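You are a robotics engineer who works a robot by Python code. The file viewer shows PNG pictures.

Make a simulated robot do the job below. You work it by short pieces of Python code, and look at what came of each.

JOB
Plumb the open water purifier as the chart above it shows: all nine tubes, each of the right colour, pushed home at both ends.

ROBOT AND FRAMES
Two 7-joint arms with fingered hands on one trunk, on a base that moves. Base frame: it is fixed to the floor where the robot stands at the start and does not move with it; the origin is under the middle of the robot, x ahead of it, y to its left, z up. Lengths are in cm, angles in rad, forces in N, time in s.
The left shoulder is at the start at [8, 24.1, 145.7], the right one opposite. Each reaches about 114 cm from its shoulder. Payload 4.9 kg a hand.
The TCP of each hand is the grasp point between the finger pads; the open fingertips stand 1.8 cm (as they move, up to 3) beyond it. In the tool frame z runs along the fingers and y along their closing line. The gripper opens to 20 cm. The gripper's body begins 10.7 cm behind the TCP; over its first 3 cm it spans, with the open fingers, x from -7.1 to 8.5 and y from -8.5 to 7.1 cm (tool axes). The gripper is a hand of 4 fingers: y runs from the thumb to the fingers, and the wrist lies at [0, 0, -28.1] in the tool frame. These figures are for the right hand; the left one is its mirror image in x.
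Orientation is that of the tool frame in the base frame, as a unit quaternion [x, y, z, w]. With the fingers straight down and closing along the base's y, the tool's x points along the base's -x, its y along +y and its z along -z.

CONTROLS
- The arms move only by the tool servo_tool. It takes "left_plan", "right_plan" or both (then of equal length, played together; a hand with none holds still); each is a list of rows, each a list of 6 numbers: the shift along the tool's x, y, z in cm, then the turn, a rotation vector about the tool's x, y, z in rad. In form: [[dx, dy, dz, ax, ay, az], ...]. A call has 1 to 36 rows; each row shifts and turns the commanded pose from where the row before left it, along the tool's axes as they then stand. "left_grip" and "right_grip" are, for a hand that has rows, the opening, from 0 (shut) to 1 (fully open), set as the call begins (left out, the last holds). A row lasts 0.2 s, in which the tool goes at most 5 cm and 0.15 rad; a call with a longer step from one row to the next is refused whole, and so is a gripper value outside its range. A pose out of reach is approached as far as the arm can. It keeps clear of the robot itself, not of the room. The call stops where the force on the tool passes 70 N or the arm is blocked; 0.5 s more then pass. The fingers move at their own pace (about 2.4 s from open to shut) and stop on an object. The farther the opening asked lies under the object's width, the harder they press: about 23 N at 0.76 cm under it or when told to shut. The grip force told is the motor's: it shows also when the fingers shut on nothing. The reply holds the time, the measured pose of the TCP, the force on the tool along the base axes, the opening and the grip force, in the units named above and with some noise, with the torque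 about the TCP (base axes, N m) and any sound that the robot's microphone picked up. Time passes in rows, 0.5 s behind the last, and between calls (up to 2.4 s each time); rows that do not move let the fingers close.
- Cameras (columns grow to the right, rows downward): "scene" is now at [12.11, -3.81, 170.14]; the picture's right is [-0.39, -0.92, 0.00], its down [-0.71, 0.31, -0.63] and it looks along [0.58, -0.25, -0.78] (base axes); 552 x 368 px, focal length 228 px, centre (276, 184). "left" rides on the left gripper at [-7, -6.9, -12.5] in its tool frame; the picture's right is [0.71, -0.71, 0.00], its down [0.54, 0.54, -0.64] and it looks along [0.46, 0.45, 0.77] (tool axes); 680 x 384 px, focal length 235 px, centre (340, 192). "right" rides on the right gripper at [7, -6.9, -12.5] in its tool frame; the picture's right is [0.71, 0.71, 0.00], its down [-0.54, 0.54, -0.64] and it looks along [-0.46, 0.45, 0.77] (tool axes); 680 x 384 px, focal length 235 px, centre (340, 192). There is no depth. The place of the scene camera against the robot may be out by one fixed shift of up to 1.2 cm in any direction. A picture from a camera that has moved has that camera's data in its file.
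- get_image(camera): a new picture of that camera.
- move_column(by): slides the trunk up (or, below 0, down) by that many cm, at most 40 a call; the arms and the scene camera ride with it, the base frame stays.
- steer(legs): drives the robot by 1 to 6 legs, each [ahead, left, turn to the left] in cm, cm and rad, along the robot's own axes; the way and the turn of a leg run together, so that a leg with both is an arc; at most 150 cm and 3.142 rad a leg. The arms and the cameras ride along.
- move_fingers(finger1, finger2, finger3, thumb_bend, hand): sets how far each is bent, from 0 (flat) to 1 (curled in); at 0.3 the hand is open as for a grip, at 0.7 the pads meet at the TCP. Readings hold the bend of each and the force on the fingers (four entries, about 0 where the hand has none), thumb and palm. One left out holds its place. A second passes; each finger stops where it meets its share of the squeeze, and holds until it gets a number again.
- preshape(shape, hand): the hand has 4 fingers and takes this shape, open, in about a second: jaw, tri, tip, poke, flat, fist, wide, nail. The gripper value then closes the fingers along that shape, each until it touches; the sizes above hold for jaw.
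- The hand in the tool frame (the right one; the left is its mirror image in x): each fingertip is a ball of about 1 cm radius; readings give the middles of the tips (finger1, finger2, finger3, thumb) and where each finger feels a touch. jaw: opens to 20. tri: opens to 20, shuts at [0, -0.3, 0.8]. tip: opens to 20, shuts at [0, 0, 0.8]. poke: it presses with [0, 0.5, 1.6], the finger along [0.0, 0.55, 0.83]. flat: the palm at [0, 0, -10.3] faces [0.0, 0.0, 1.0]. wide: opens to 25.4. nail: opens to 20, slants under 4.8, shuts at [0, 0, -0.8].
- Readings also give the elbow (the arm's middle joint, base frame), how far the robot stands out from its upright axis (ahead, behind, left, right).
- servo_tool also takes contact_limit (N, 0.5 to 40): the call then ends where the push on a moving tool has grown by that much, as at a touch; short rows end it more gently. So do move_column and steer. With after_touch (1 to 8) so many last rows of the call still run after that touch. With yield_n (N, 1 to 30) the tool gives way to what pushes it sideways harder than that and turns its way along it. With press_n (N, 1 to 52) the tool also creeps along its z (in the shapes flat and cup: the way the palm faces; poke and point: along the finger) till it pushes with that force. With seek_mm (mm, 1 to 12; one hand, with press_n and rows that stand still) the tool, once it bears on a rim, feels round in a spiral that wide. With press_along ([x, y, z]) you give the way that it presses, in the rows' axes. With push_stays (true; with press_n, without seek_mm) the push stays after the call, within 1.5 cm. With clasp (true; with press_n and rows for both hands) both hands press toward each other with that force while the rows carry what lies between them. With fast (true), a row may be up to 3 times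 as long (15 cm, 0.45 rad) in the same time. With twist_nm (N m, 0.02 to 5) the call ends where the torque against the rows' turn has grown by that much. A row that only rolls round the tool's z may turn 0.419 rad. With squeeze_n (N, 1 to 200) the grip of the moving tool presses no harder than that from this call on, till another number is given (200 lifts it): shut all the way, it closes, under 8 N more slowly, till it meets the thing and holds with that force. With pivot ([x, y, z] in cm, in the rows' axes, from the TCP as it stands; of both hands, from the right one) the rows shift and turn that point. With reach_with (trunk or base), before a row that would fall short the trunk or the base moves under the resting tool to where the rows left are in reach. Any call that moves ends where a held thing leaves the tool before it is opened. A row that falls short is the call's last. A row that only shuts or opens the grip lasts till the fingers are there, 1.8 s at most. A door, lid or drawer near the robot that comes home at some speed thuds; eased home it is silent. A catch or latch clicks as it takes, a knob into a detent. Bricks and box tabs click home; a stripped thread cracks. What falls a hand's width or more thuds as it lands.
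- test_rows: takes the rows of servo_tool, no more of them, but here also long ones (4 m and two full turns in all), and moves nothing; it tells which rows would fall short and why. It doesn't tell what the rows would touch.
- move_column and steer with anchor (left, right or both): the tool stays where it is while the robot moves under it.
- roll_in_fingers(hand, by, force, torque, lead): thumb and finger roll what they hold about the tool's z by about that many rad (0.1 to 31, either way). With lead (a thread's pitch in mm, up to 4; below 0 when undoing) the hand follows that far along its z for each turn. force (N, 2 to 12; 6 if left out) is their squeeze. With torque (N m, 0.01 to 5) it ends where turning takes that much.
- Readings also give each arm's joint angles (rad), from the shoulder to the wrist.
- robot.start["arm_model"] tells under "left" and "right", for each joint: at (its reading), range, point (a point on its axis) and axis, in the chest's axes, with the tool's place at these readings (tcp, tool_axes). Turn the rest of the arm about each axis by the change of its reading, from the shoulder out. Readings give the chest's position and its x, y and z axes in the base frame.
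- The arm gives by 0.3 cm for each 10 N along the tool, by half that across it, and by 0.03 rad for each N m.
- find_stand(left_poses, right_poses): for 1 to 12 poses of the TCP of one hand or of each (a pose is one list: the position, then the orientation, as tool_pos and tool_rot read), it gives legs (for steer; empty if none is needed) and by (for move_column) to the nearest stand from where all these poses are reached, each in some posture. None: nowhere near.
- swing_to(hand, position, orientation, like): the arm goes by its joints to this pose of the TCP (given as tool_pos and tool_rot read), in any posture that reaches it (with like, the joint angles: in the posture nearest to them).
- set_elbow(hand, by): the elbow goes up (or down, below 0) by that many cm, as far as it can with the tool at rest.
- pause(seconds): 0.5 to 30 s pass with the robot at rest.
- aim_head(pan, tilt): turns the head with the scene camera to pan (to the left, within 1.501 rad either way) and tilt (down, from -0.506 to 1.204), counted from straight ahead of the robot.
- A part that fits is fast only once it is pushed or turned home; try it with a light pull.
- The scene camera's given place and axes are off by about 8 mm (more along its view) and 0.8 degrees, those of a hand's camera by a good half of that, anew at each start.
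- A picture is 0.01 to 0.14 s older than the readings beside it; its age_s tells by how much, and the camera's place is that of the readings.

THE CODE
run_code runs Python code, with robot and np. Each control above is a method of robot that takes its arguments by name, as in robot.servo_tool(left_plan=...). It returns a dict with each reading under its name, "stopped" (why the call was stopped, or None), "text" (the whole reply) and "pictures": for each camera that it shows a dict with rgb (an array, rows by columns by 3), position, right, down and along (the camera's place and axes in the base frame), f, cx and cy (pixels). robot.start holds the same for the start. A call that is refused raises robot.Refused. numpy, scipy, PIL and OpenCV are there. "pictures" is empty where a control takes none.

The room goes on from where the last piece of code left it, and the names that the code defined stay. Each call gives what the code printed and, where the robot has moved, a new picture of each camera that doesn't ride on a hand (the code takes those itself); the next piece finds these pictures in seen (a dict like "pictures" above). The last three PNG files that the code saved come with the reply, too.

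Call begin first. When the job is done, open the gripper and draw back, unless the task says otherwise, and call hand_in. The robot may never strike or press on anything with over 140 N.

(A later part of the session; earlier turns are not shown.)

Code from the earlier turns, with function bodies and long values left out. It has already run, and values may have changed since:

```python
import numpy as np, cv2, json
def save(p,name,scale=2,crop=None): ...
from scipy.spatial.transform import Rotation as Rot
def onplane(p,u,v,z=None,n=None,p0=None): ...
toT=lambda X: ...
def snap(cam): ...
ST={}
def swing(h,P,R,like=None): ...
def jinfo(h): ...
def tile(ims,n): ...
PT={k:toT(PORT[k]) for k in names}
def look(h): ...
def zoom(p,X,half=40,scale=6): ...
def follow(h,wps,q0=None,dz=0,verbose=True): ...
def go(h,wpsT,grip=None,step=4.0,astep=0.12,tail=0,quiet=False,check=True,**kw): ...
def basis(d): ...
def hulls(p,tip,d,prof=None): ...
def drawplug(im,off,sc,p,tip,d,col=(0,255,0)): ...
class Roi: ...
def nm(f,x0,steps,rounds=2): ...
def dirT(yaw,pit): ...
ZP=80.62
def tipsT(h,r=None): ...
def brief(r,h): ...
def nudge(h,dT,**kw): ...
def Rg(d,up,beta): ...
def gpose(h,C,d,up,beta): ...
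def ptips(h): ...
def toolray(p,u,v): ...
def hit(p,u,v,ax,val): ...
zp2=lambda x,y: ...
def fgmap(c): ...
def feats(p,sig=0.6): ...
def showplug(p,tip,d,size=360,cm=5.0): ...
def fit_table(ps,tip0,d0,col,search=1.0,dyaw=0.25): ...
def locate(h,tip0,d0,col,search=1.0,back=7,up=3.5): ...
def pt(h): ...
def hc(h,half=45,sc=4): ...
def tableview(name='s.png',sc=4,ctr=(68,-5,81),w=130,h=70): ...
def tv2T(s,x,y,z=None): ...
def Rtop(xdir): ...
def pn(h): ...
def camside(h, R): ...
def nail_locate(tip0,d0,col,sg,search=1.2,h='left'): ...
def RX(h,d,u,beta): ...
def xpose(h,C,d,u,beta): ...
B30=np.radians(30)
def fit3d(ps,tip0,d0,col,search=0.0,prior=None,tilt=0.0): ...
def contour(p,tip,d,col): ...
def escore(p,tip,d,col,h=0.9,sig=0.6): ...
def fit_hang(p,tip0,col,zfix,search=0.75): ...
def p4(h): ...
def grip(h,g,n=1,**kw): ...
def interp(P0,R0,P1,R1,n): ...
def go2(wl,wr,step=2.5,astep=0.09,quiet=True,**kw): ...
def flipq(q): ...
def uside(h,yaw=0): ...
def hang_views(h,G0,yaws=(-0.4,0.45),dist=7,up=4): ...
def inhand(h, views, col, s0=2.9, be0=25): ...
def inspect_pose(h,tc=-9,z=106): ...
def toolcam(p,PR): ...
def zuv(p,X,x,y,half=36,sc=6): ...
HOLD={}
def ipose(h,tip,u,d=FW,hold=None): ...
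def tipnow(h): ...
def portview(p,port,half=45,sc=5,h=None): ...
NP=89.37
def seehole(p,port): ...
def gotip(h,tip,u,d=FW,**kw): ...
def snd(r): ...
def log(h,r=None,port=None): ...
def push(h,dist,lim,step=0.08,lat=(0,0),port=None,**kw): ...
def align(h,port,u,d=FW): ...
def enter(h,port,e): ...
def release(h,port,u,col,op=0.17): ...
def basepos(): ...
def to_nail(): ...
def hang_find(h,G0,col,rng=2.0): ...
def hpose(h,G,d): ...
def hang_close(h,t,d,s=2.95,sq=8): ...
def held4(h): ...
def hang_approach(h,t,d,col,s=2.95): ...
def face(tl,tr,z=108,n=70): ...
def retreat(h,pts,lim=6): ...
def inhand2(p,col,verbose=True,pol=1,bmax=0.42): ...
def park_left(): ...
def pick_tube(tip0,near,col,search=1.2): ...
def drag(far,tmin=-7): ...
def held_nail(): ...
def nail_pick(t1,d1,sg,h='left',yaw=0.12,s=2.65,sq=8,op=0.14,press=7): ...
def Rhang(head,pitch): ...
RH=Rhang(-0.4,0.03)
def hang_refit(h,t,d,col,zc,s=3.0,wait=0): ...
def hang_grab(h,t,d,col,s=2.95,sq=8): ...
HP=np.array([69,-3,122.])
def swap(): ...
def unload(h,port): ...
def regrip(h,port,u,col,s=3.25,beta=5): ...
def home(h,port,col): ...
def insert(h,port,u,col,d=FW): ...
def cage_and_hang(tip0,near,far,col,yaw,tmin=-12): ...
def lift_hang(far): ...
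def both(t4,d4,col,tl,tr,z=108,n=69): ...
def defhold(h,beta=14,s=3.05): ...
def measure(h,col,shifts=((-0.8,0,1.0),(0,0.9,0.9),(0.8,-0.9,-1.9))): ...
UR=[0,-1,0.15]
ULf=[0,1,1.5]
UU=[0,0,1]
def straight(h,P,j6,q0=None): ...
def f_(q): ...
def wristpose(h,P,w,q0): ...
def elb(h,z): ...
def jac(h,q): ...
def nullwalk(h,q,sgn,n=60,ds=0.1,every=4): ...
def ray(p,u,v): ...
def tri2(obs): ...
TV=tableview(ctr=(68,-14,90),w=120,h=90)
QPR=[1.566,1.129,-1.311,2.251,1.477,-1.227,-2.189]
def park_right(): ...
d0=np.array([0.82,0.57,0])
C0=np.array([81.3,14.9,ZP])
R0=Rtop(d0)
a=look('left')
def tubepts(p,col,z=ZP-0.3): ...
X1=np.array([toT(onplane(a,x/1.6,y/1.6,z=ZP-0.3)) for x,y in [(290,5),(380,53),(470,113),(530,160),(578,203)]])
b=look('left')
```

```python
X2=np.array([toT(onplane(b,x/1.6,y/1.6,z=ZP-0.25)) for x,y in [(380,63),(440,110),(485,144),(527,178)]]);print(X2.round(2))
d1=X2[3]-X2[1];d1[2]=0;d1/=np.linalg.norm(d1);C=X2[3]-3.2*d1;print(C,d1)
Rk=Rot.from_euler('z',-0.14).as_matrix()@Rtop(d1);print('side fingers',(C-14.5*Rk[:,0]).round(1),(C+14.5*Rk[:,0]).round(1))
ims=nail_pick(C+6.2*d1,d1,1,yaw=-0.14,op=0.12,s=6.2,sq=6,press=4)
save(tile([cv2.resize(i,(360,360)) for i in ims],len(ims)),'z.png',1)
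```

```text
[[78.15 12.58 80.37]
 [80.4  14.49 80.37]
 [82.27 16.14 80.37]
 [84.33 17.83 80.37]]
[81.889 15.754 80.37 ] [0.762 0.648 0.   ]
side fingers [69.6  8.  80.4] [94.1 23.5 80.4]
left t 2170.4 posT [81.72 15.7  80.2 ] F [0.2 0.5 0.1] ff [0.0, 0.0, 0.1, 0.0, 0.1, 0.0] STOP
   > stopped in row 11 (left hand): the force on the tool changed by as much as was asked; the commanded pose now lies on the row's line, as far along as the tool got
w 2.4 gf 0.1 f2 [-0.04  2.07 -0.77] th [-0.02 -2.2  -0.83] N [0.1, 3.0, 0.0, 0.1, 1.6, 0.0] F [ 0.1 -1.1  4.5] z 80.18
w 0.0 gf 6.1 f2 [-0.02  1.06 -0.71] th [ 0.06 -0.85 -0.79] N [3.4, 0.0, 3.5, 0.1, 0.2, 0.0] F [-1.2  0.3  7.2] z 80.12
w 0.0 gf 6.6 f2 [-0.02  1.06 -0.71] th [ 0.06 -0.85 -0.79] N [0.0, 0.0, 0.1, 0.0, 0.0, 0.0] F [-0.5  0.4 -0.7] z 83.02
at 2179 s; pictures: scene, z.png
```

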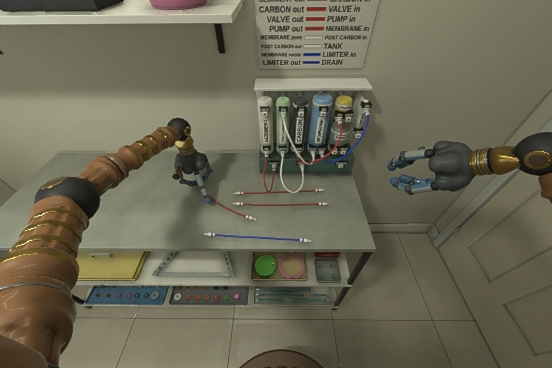

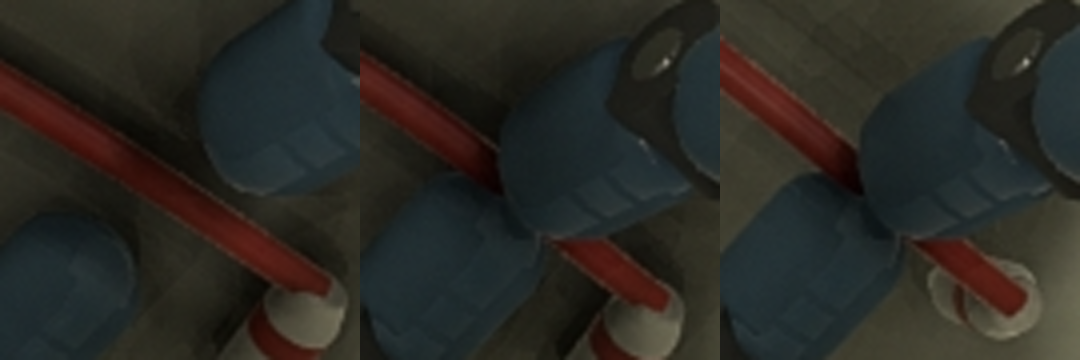

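```python
go('left',[(np.array([76,21,86.]),Rtop([0.4,0.9,0])),(np.array([66,25,86.]),Rtop([0,1,0]))],step=1.3,astep=0.07,quiet=True);pn('left')
i0=hc('left')
lift_hang(np.array([64,-11,80.]))
t4,d4,ims2,ps=hang_find('right',np.array([66.2,-10.2,93.4]),'R');jinfo('right');jinfo('left')
save(tile([cv2.resize(i,(360,360)) for i in [i0,hc('left')]+ims2],4),'z.png',1)
```

```text
w 0.0 gf 6.0 f2 [-0.02  1.06 -0.71] th [ 0.06 -0.85 -0.79] N [0.0, 0.1, 0.0, 0.0, 0.0, 0.1] F [-0.6 -0.8  0. ] z 85.94
w 0.0 gf 6.3 f2 [-0.02  1.06 -0.71] th [ 0.06 -0.85 -0.79] N [0.0, 0.1, 0.0, 0.1, 0.0, 0.0] F [ 0.1 -0.7 -0.5] z 122.07
hanging [ 66.44 -10.56  91.85] [ 0.001  0.028 -1.   ] 0.65
right [0.431, 1.251, -1.342, 1.389, 1.677, -1.489, -1.892] elbow [ 46.8 -59.9 117.8] chest [ -1.4 -22.  131. ]
left [1.3, 0.738, -1.395, 2.428, 0.393, -0.827, 0.476] elbow [18.  30.4 98.5] chest [ -1.4 -22.  131. ]
at 2206 s; pictures: scene, z.png
```

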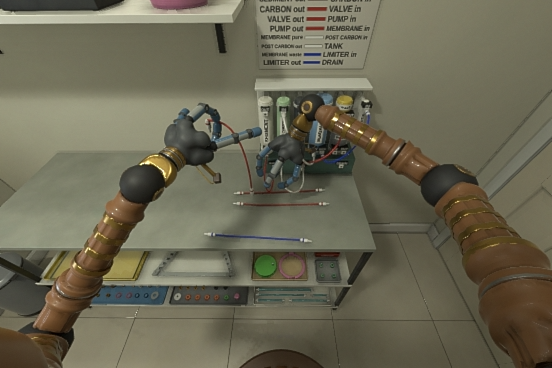

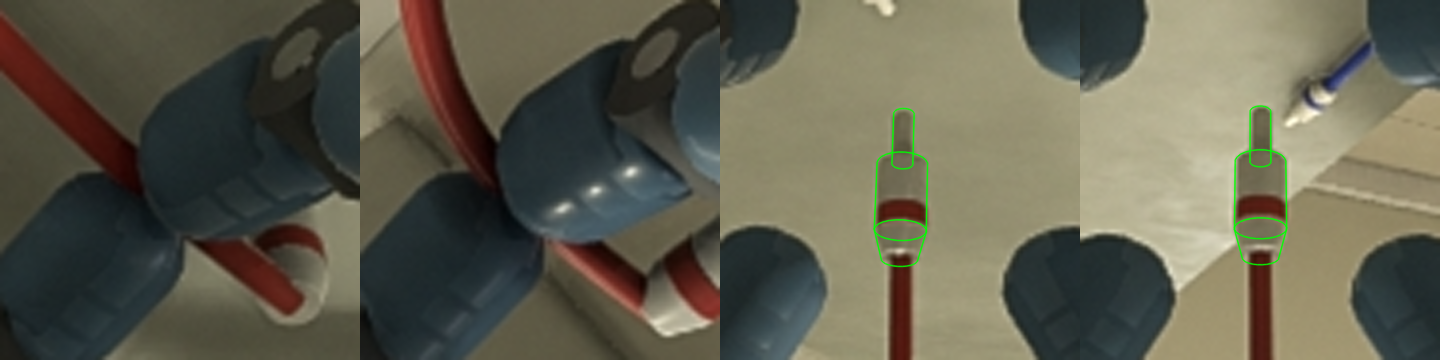

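```python
ok,imsA=hang_grab('right',t4,d4,'R',s=3.0);jinfo('right')
assert ok and ST['right_joint angles'][5]<-0.5
swap();jinfo('right');jinfo('left')
t,d,ims2,ps=hang_find('left',np.array([64,-13.5,94.4]),'R')
save(tile([cv2.resize(i,(360,360)) for i in imsA+ims2],4),'z.png',1)
```

```text
refit [ 66.4  -10.36  91.82] [ 0.006  0.031 -1.   ] 0.8 grip centre off [-0.06  0.09 -0.08]
w 1.05 gf 7.6 [[1.46, -0.01, 0.69], [0.0, 1.5, 0.7], [-1.33, -0.04, 0.73], [0.02, -1.44, 0.75]] N [7.9, 5.8, 7.9, 0.1, 5.9, 0.0] F [-0.7 -0.2 -1.1]
right [0.483, 1.155, -1.417, 1.669, 1.415, -1.225, -1.267] elbow [ 44.3 -61.1 113.6] chest [ -1.4 -22.  131. ]
w 0.87 gf 7.9 [[1.49, 0.02, 0.88], [0.21, 1.53, 0.8], [-1.21, 0.09, 0.8], [0.04, -1.28, 0.72]] N [9.6, 5.7, 7.2, 0.0, 5.8, 0.0] F [ 0.1  2.4 -6.4]
w 0.87 gf 7.9 [[1.49, 0.02, 0.88], [0.06, 1.51, 0.81], [-1.35, 0.17, 0.75], [0.04, -1.28, 0.72]] N [8.2, 6.3, 8.3, 0.0, 6.6, 0.0] F [-0.4  0.4 -0.4]
right [0.532, 1.695, -1.593, 2.159, 0.436, -1.229, -1.529] elbow [ 46.5 -64.6 137.7] chest [ -1.3 -21.8 132.2]
left [1.463, 1.171, -1.36, 1.963, 1.312, -1.335, -0.089] elbow [ 14.3  43.1 115.5] chest [ -1.3 -21.8 132.2]
hanging [ 63.68 -13.75  91.27] [ 0.077 -0.155 -0.985] 0.17
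at 2247 s; pictures: scene, z.png
```

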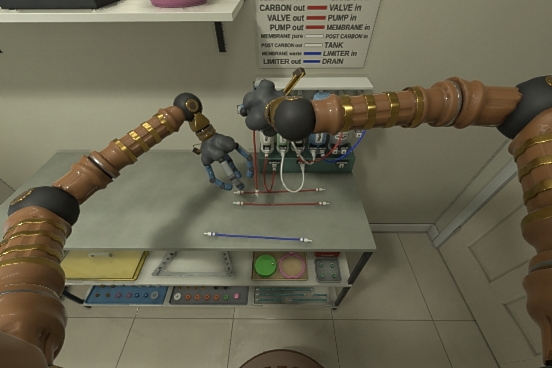

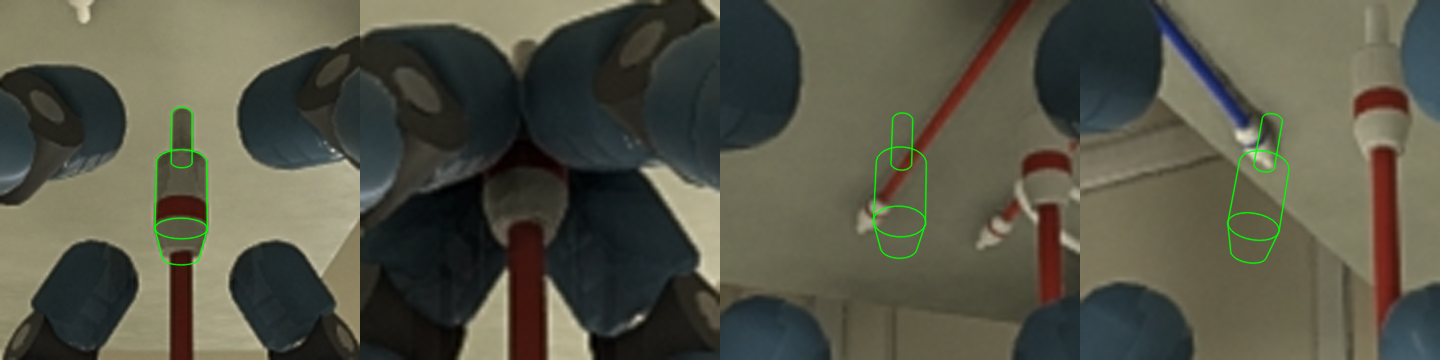

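```python
p4('right')
save(tile([ps[0]['rgb'],ps[1]['rgb'],look('right')['rgb']],1),'h.png',1.2);save(hc('right',45,6),'z.png',1)
```

```text
w 0.87 gf 7.8 [[1.49, 0.02, 0.88], [0.06, 1.51, 0.81], [-1.35, 0.17, 0.75], [0.04, -1.28, 0.72]] N [8.1, 6.3, 8.3, 0.1, 6.7, 0.0] F [ 0.6  1.  -0.6]
at 2247 s; pictures: scene, h.png, z.png
```

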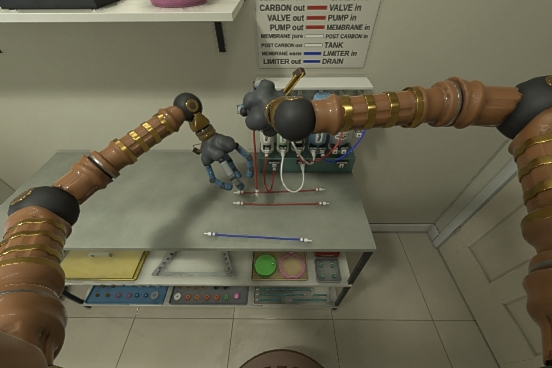

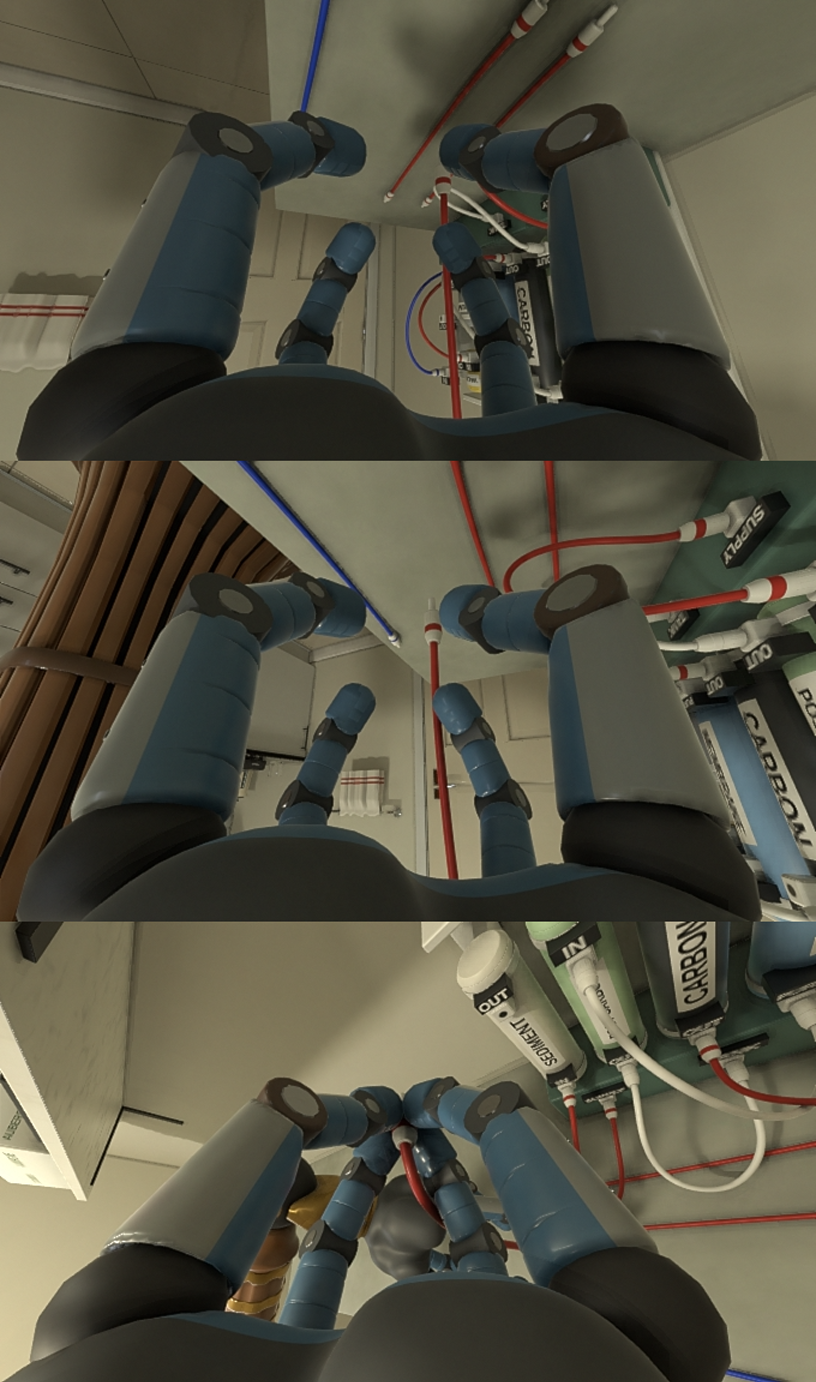

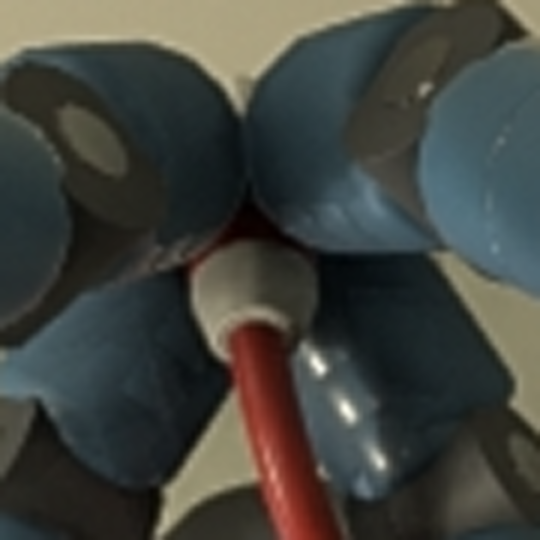

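```python
Xc=tri2([(ps[0],444/1.2,181/1.2),(ps[1],432/1.2,(627-460.8)/1.2)]);print(Xc)
t,d,ims2,ps=hang_find('left',Xc,'R')
ok,ims3=hang_grab('left',t,d,'R',s=3.0);print(ok);jinfo('left')
save(tile([cv2.resize(i,(360,360)) for i in ims2+ims3],4),'z.png',1)
```

```text
[ 67.546 -12.092  92.769]
hanging [ 67.44 -12.45  89.57] [-0.013 -0.027 -1.   ] 0.37
refit [ 67.54 -12.59  89.57] [ 0.016 -0.01  -1.   ] 0.48 grip centre off [-0.08 -0.13  0.01]
w 1.14 gf 5.4 [[-1.42, 0.03, 0.8], [-0.09, 1.48, 0.63], [1.45, 0.03, 0.65], [0.07, -1.36, 0.8]] N [3.7, 4.8, 4.1, 0.0, 4.9, 0.0] F [0.7 0.1 0.2]
True
left [0.855, 1.133, -1.463, 1.73, 1.538, -1.309, -1.573] elbow [ 35.8  30.1 112.1] chest [ -1.4 -22.  130.6]
at 2264 s; pictures: scene, z.png
```

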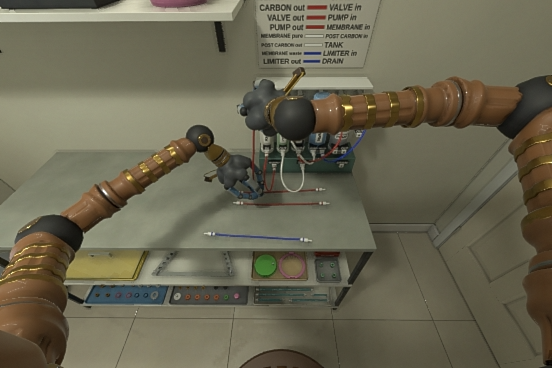

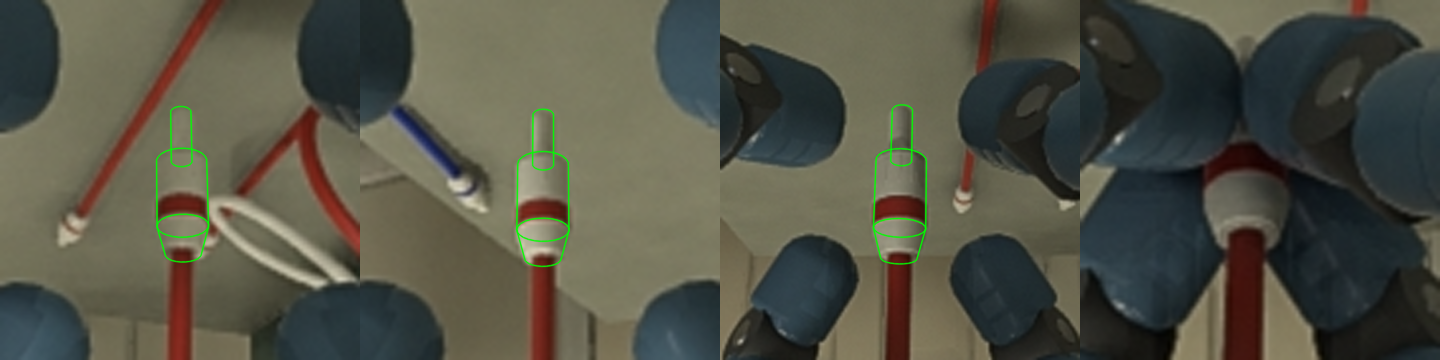

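```python
face(-28,-46,z=106,n=66)
defhold('left');defhold('right',s=2.8)
wl=[ipose('left',[71,-35,106],ULf),ipose('left',[73,-37,106],ULf)];wr=[ipose('right',[72,-53,93],UR),ipose('right',[81,-54,90.5],UR)]
print(follow('right',wr),follow('left',wl))
go2(wl,wr,step=1.3,astep=0.07)
p4('left');p4('right');jinfo('right')
im=measure('right','R',shifts=((0,0,-1.2),(0,-1.2,-0.4),(0,1.2,1.6)))
a=look('right');save(a,'h.png',1.5)
save(tile([cv2.resize(i,(450,450)) for i in [im,hc('right',45,5),hc('left',45,5)]],3),'z.png',1)
```

```text
w 1.22 gf 5.9 [[-1.39, -0.09, 0.74], [-0.09, 1.48, 0.63], [1.45, 0.03, 0.65], [0.01, -1.45, 0.64]] N [4.0, 4.4, 3.6, 0.0, 5.1, 0.0] F [ 0.3 -0.7 -0.6]
w 0.87 gf 7.7 [[1.49, 0.02, 0.88], [0.06, 1.51, 0.81], [-1.35, 0.17, 0.75], [0.04, -1.28, 0.72]] N [7.9, 6.2, 8.4, 0.1, 6.4, 0.1] F [-0.2 -0.4  0.4]
left [0.469, 1.033, -1.794, 2.217, -0.394, -1.695, -2.021] elbow [ 41.7  15.8 107. ] chest [ -1.5 -22.3 130.9]
right [1.045, 1.7, -2.267, 2.459, -0.412, -1.347, -1.386] elbow [ 31.6 -83.2 134. ] chest [ -1.5 -22.3 130.9]
[ 68. -53.  93.] [ 1.49  1.14 -2.23  2.02 -1.13 -0.63 -0.4 ] 0.01 [ 13. -85. 110.]
[ 77. -54.  91.] [ 1.37  1.01 -2.05  1.76 -1.19 -0.46 -0.34] 0.0 [ 17. -81. 106.]
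[ 67. -35. 106.] [ 0.33  0.86 -1.58  2.06 -0.44 -1.56 -2.07] 0.0 [ 39.   9. 102.]
[ 69. -37. 106.] [ 0.26  0.82 -1.49  1.99 -0.45 -1.51 -2.11] 0.0 [ 39.   7. 101.]
(array([ 1.368,  1.01 , -2.047,  1.764, -1.192, -0.462, -0.344]), np.float64(0.011801975471264029)) (array([ 0.262,  0.821, -1.489,  1.986, -0.449, -1.507, -2.112]), np.float64(0.003462268156697299))
w 1.15 gf 5.8 [[-1.39, -0.09, 0.74], [-0.09, 1.48, 0.63], [1.45, 0.03, 0.65], [0.01, -1.36, 0.82]] N [3.6, 5.2, 3.1, 0.1, 4.9, 0.1] F [ 0.4 -0.3  0.7]
w 0.87 gf 8.0 [[1.49, 0.02, 0.88], [0.06, 1.51, 0.81], [-1.35, 0.17, 0.75], [0.04, -1.28, 0.72]] N [8.1, 6.2, 8.3, 0.0, 6.5, 0.1] F [ 0.   0.3 -0.1]
right [1.258, 1.196, -2.182, 1.791, -1.15, -0.672, -0.199] elbow [ 21.9 -84.  111.8] chest [ -1.4 -22.3 130.6]
right hold s 2.89 beta [14.8 -0.3] off 0.15 tip [ 0.68 -0.32  3.59] score 2.96
at 2290 s; pictures: scene, h.png, z.png
```

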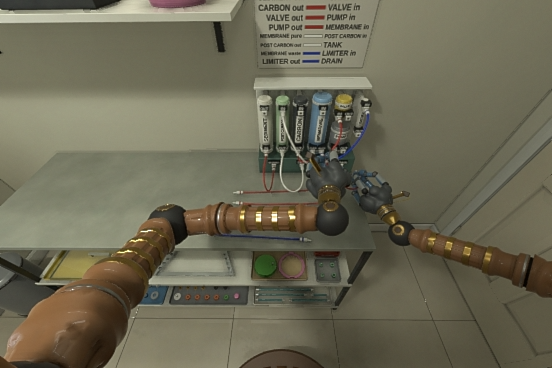

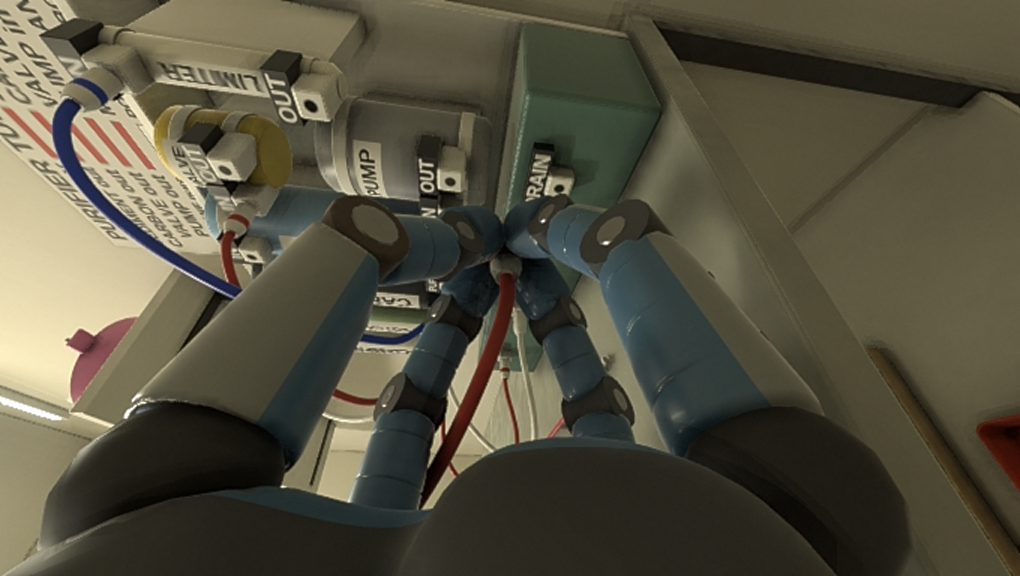

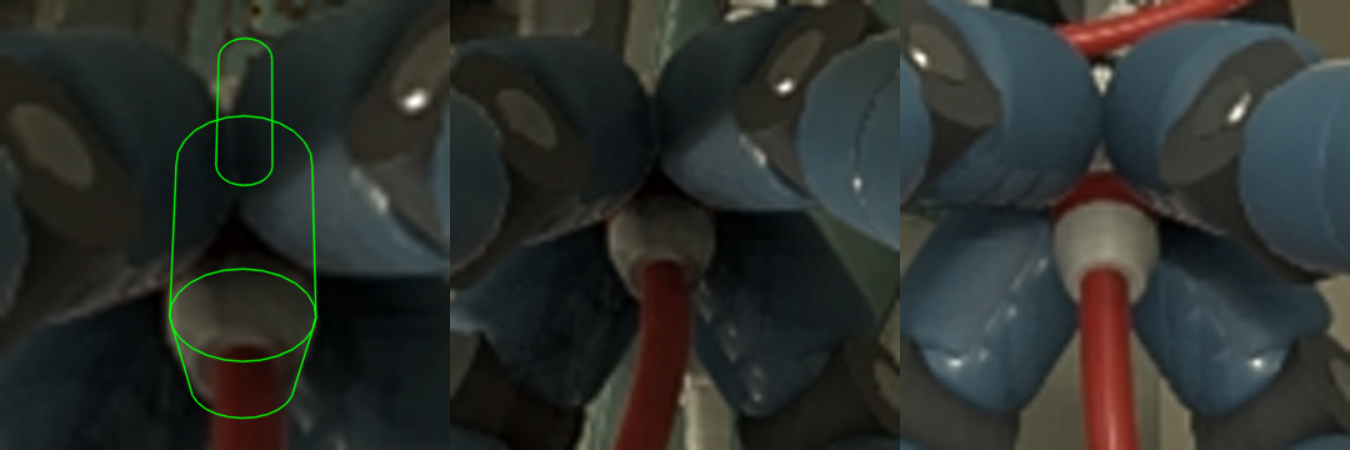

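```python
def composite(h,shifts,mode='min'):
    pics=[snap(h)['rgb']]
    for s in shifts[:-1]: nudge(h,s,step=1.5);pics.append(snap(h)['rgb'])
    nudge(h,shifts[-1],step=1.5)
    p=look(h);pics=np.array(pics+[p['rgb']]);idx=pics.astype(int).sum(3).argmin(0)
    q={k:v for k,v in p.items() if not k.startswith('_ft')};q['rgb']=np.take_along_axis(pics,idx[None,...,None],0)[0] if mode=='min' else np.median(pics,0).astype(np.uint8)
    return q
qc=composite('right',((0,0,-1.5),(0,1,-0.5),(0,1,0.5),(0,-2,1.5)),'med')
t_,d_,im=inhand2(qc,'R',bmax=0.14)
z_=np.clip(zoom(qc,(338,165),32,10)[0].astype(float)*1.7,0,255).astype(np.uint8)
save(tile([cv2.resize(im,(640,640)),z_],2),'z.png',1)
```

```text
right hold s 2.82 beta [ 7.3 -3.5] off 0.07 tip [ 0.25 -0.22  3.58] score 2.49
at 2297 s; pictures: scene, z.png
```

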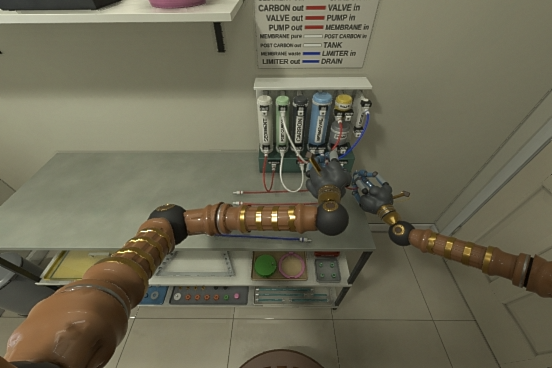

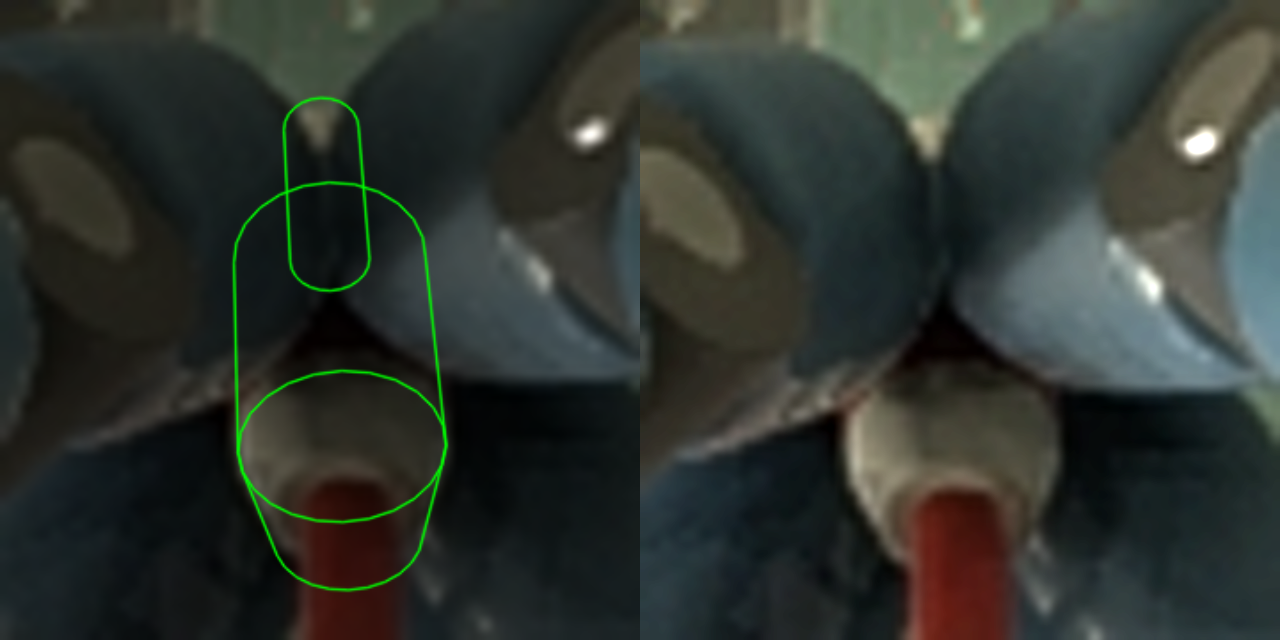

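```python
HOLD['right']=(t_,d_)
go2([ipose('left',[73.5,-35,107],ULf),ipose('left',[74,-33,107.5],ULf)],[ipose('right',[84,-49,91],UR),ipose('right',PT['P_IN']-[4.5,0,0],UR)],step=0.9)
p4('right');p4('left')
a=look('right');save(a,'h.png',1.5)
save(tile([portview(a,'P_IN',45,5,'right'),hc('left',45,5)],2),'z.png',1)
```

```text
w 0.87 gf 7.9 [[1.49, 0.02, 0.88], [0.06, 1.51, 0.81], [-1.35, 0.17, 0.75], [0.04, -1.28, 0.72]] N [8.1, 6.0, 8.3, 0.0, 6.3, 0.0] F [-0.5 -0.4 -0.6]
w 1.23 gf 4.8 [[-1.42, -0.03, 0.71], [0.01, 1.49, 0.69], [1.5, -0.02, 0.72], [0.07, -1.36, 0.78]] N [3.5, 4.8, 3.8, 0.0, 4.8, 0.1] F [ 0.7  0.3 -0.4]
at 2303 s; pictures: scene, h.png, z.png
```

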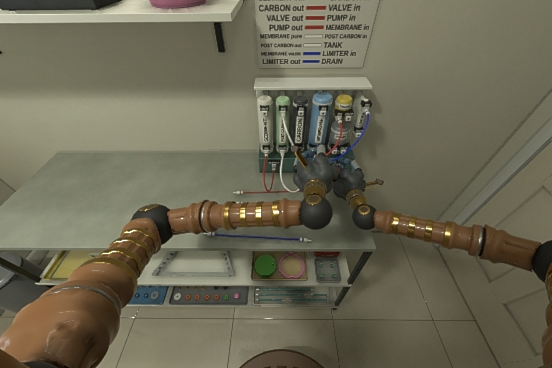

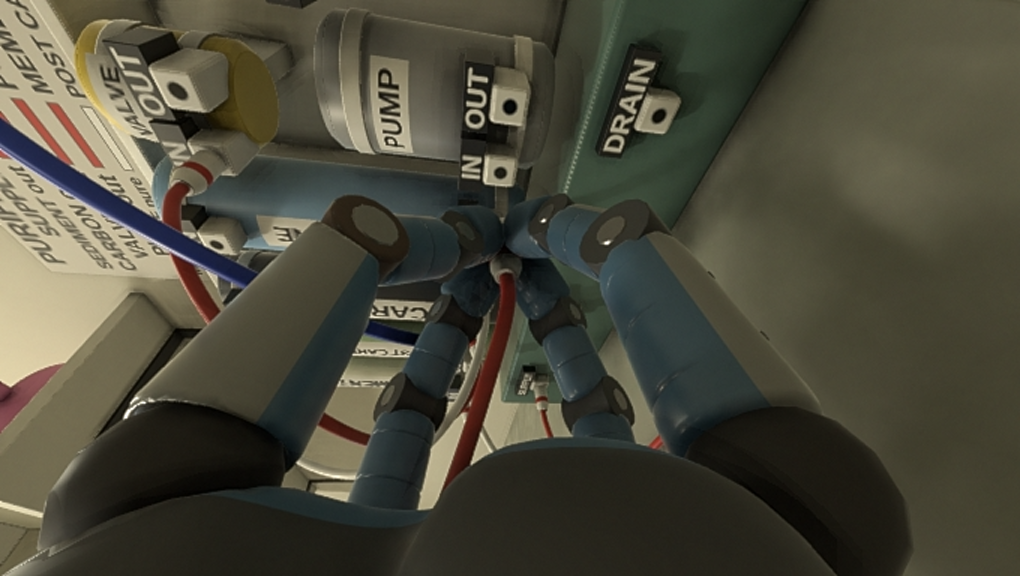

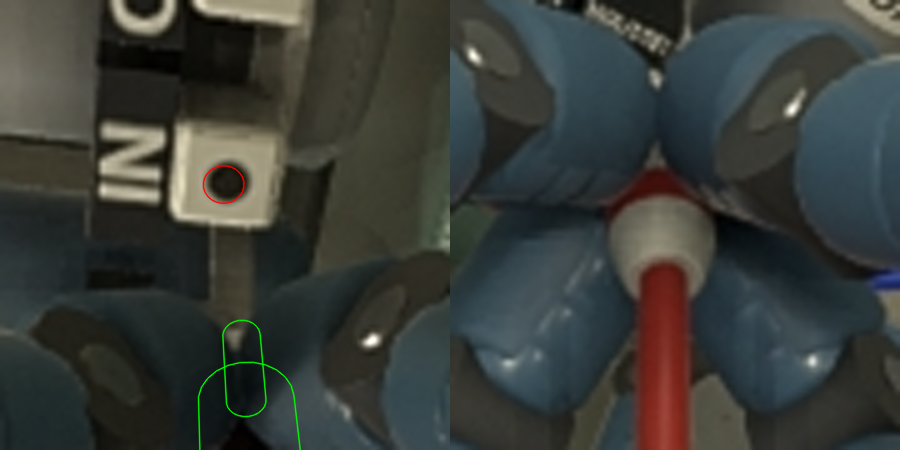

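```python
ims=insert('right','P_IN',UR,'R')
save(tile([cv2.resize(i,(400,400)) for i in ims],len(ims)),'z.png',1)
save(look('right'),'h.png',1.5);p4('left')
```

```text
P_IN hole off [ 0.   -0.01 -0.05] 93 0.39 hole-tip [1.53 0.24 0.03] F [-0.5 -0.1  0. ]
depth -0.03 lat [ 0.1  -0.19] F [-1.1 -0.3 -0.3] N [8.4, 6.5, 8.5, 0.0, 6.8, 0.0] tipsz [0.88 0.79 0.75 0.72] ['stopped in row 10 (right hand): the force on the tool changed by as mu']
NOT DONE, depth -0.02801921156704168
w 1.18 gf 5.5 [[-1.42, -0.03, 0.71], [-0.08, 1.49, 0.67], [1.51, 0.03, 0.68], [-0.04, -1.43, 0.8]] N [3.3, 4.7, 4.1, 0.0, 5.5, 0.1] F [ 0.  -0.8  0.7]
at 2310 s; pictures: scene, z.png, h.png
```

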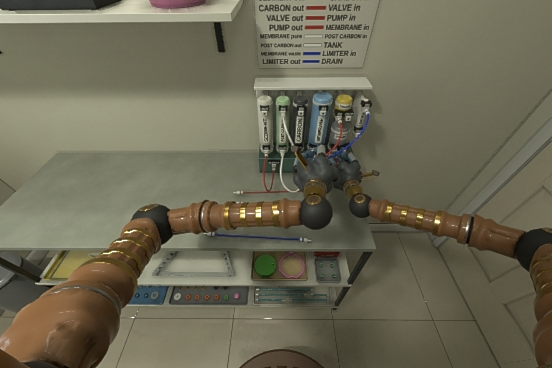

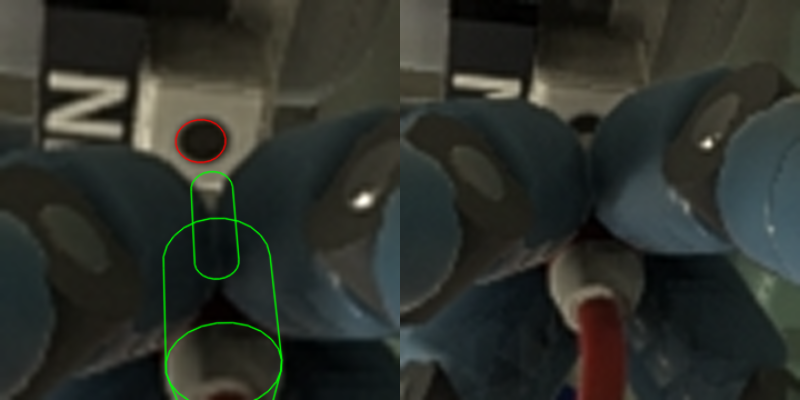

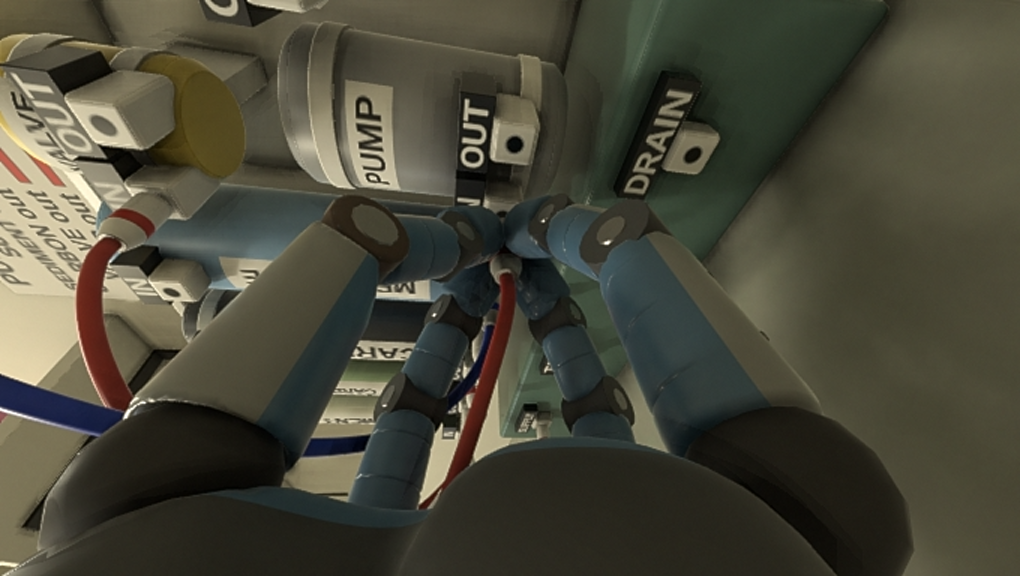

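```python
nudge('right',[-0.35,0,0],step=0.3);nudge('right',[0,-0.22,0.08],step=0.3)
i0=zoom(snap('right'),(338,160),30,7)[0]
r=push('right',1.25,4,port='P_IN')
i1=zoom(snap('right'),(338,160),30,7)[0]
save(tile([i0,i1],2),'z.png',1)
```

```text
depth 0.51 lat [-0.05  0.04] F [-1.6 -0.6  0.6] N [8.8, 6.4, 8.1, 0.1, 6.9, 0.0] tipsz [0.88 0.79 0.75 0.72] ['stopped in row 13 (right hand): the force on the tool changed by as mu']
at 2314 s; pictures: scene, z.png
```

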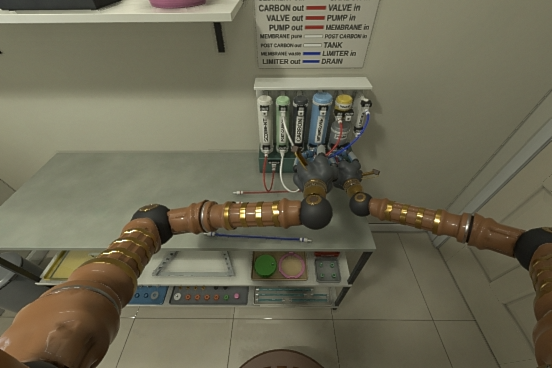

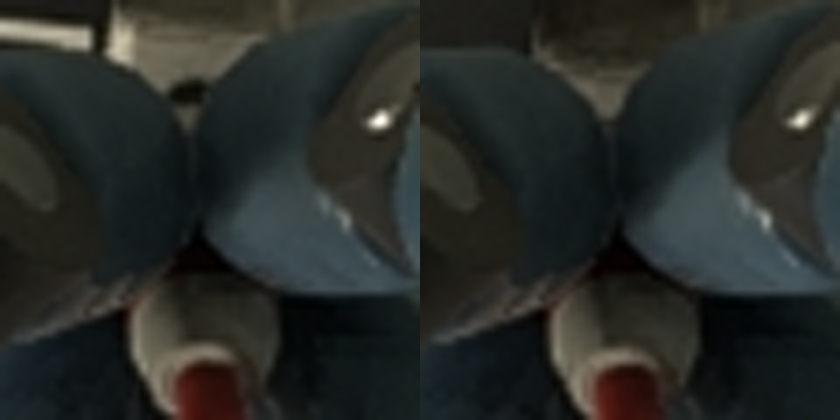

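```python
def finish(h,port,u,col):
    ims=[];dep=tipnow(h)[0][0]-NP
    if dep<0.6:
        F_=toT(ST[h+'_wrist_force']);push(h,0.4,6,lat=np.clip(F_[1:]*0.03,-0.08,0.08),port=port);dep=tipnow(h)[0][0]-NP
    ok=False
    if dep>0.6:
        ok=home(h,port,col)
        if not ok and tipnow(h)[0][0]-NP>1.2:
            ims+=regrip(h,port,u,col)[:1];ok=held4(h) and home(h,port,col)
    if ok: ims.append(release(h,port,u,col))
    else: print('NOT DONE, depth',tipnow(h)[0][0]-NP);ims.append(zoom(snap(h),(338,160),45,4)[0])
    return ims
ims=finish('right','P_IN',UR,'R')
save(tile([cv2.resize(i,(400,400)) for i in ims],len(ims)),'z.png',1)
save(look('right'),'h.png',1.5);p4('left')
```

```text
depth 0.8 lat [-0.09  0.2 ] F [-3.3 -0.9 -1.2] N [9.3, 6.6, 8.3, 0.1, 6.7, 0.0] tipsz [0.88 0.79 0.75 0.72] []
depth 0.85 lat [-0.06  0.08] F [-7.  -1.5 -1.4] N [15.5, 12.9, 14.0, 0.1, 13.9, 0.1] tipsz [0.87 0.75 0.84 0.69] []
depth 0.95 lat [-0.05  0.1 ] F [-8.8 -2.8 -0.8] N [16.4, 13.2, 14.1, 0.1, 14.5, 0.1] tipsz [0.87 0.75 0.84 0.69] []
depth 1.15 lat [-0.05  0.03] F [-10.9  -3.   -0.6] N [16.6, 13.8, 14.7, 0.1, 14.8, 0.0] tipsz [0.87 0.75 0.84 0.69] []
depth 1.54 lat [-0.16  0.03] F [-9.3 -2.8 -0.5] N [16.5, 13.6, 14.7, 0.0, 15.1, 0.0] tipsz [0.87 0.75 0.84 0.69] ['heard: snap']
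depth 1.53 lat [-0.13  0.1 ] F [-9.5 -2.5 -0.2] N [16.2, 13.7, 15.0, 0.0, 14.9, 0.0] tipsz [0.87 0.75 0.84 0.69] []
depth 1.48 lat [-0.12  0.12] F [ 1.4 -0.8 -1.6] N [15.2, 13.3, 14.2, 0.0, 13.2, 0.0] tipsz [0.87 0.75 0.84 0.69] []
depth 1.61 lat [-0.07  0.07] F [ 4.3 -0.8 -2.2] N [15.1, 13.0, 13.8, 0.1, 12.8, 0.1] tipsz [0.87 0.75 0.84 0.69] []
PULL 4.3 ok True
seen depth [1.62 0.01 0.02] 0.37
w 1.2 gf 5.5 [[-1.46, -0.04, 0.77], [0.03, 1.47, 0.78], [1.51, 0.03, 0.68], [-0.02, -1.4, 0.69]] N [3.5, 4.8, 3.9, 0.1, 4.9, 0.1] F [-0.3  0.3  0.2]
at 2328 s; pictures: scene, z.png, h.png
```

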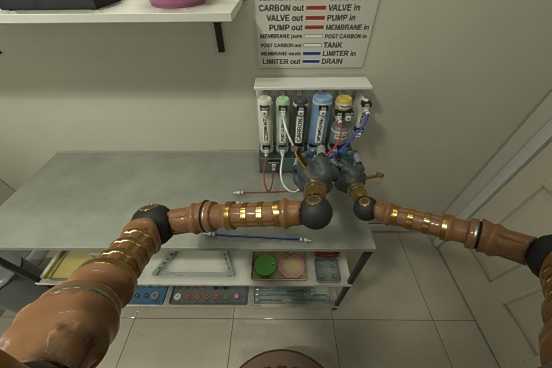

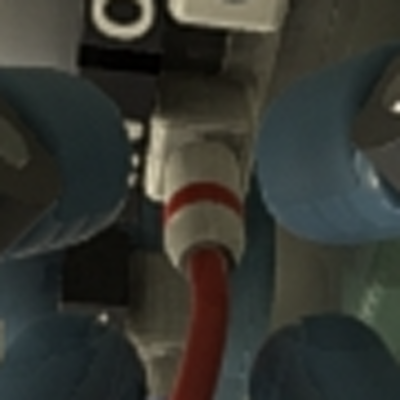

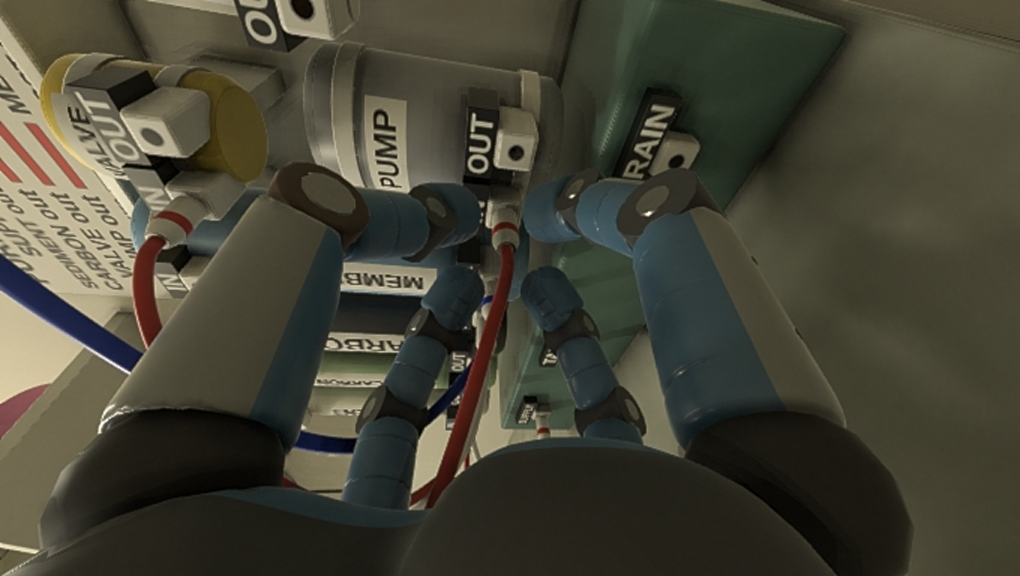

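```python
retreat('right',[(-3,-2,-1),(-7,-9,-1),(-16,-30,6)])
go('left',[ipose('left',[75,-40,110],[0,0.5,1]),ipose('left',[77,-47.5,113],UU),ipose('left',[82,-47.6,114],UU)],step=1.0,astep=0.06,quiet=True)
p4('left');jinfo('left')
qc=composite('left',((0,1,-1),(0,-2,-0.5),(0,0.5,1.5),(0,0.5,0)),'med')
t_,d_,im=inhand2(qc,'R')
z_=np.clip(zoom(qc,(338,165),32,10)[0].astype(float)*1.3,0,255).astype(np.uint8)
save(tile([cv2.resize(im,(640,640)),z_],2),'z.png',1)
a=look('left');save(a,'h.png',1.5)
```

```text
w 1.14 gf 5.8 [[-1.46, -0.04, 0.77], [-0.12, 1.51, 0.7], [1.51, 0.03, 0.68], [0.0, -1.5, 0.79]] N [3.3, 4.8, 4.5, 0.0, 5.1, 0.0] F [-0.8 -0.4  0.2]
left [-0.089, 1.316, -1.501, 1.555, -0.016, -1.634, -2.4] elbow [ 48.7  -5.8 119.7] chest [ -1.5 -22.4 130.8]
left hold s 2.85 beta [ 6.1 -0.5] off -0.04 tip [-0.23 -0.16  3.59] score 4.56
at 2346 s; pictures: scene, z.png, h.png
```

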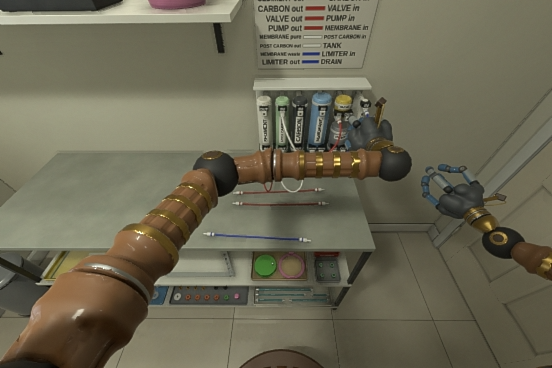

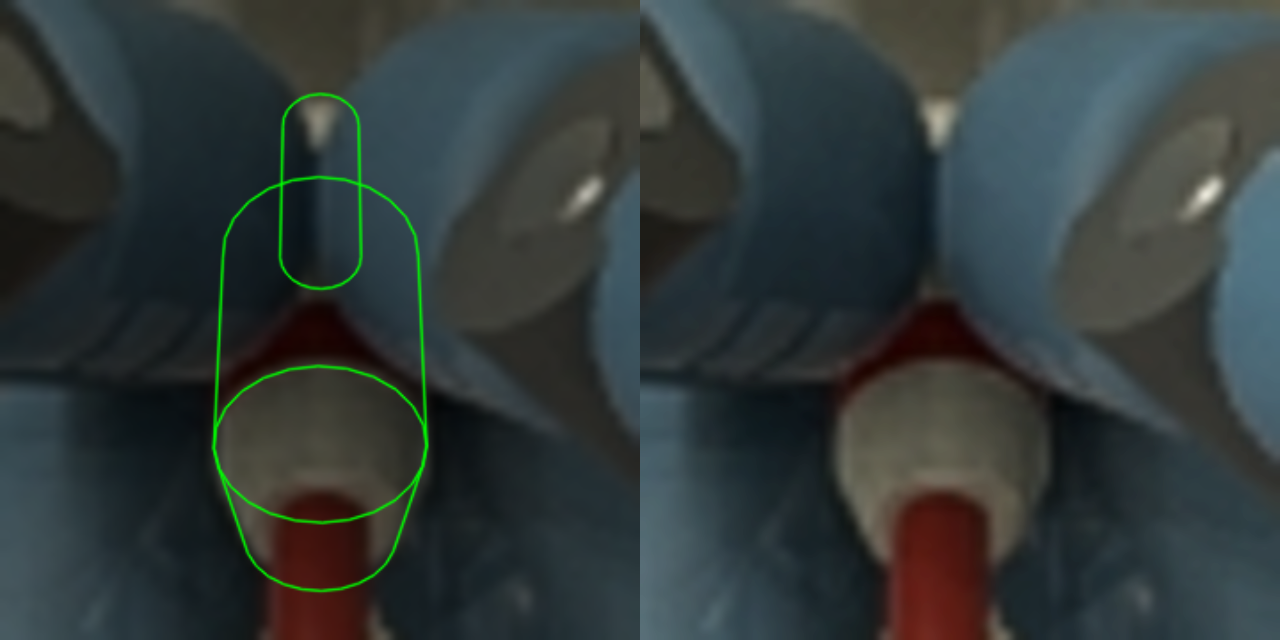

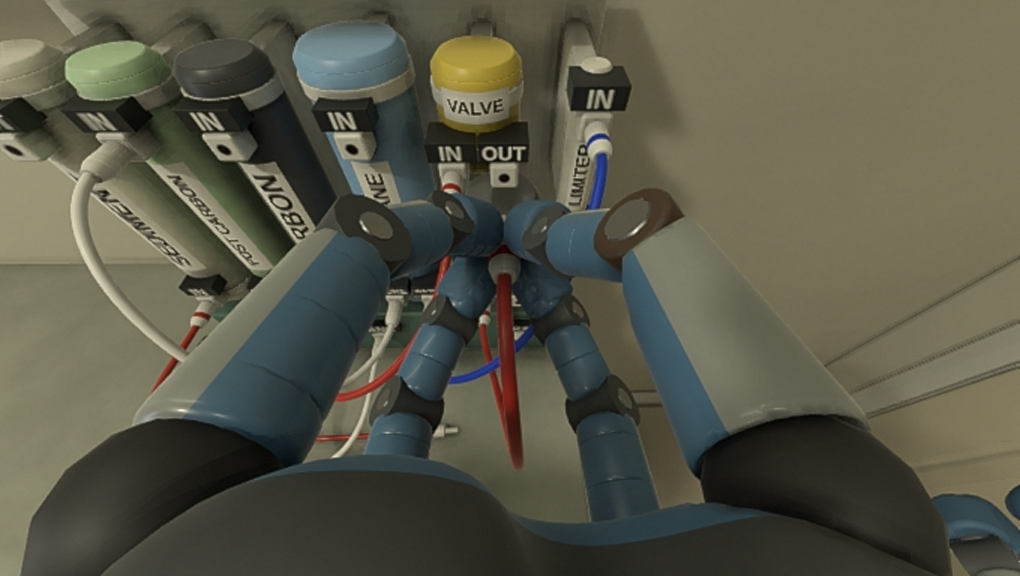

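```python
HOLD['left']=(t_,d_)
r=go('left',[ipose('left',PT['V_OUT']+[-4.5,0,2],UU),ipose('left',PT['V_OUT']+[-3,0,0],UU)],step=0.4,astep=0.04,quiet=True,contact_limit=5);print(r['stopped']);p4('left')
a=look('left');save(a,'h.png',1.5);save(portview(a,'V_OUT',45,5,'left'),'z.png',1)
```

```text
None
w 1.22 gf 5.9 [[-1.37, -0.07, 0.62], [-0.02, 1.44, 0.66], [1.51, 0.03, 0.68], [0.01, -1.33, 0.68]] N [4.5, 5.1, 4.8, 0.1, 5.1, 0.1] F [-0.5  1.1 -0.3]
at 2350 s; pictures: scene, h.png, z.png
```

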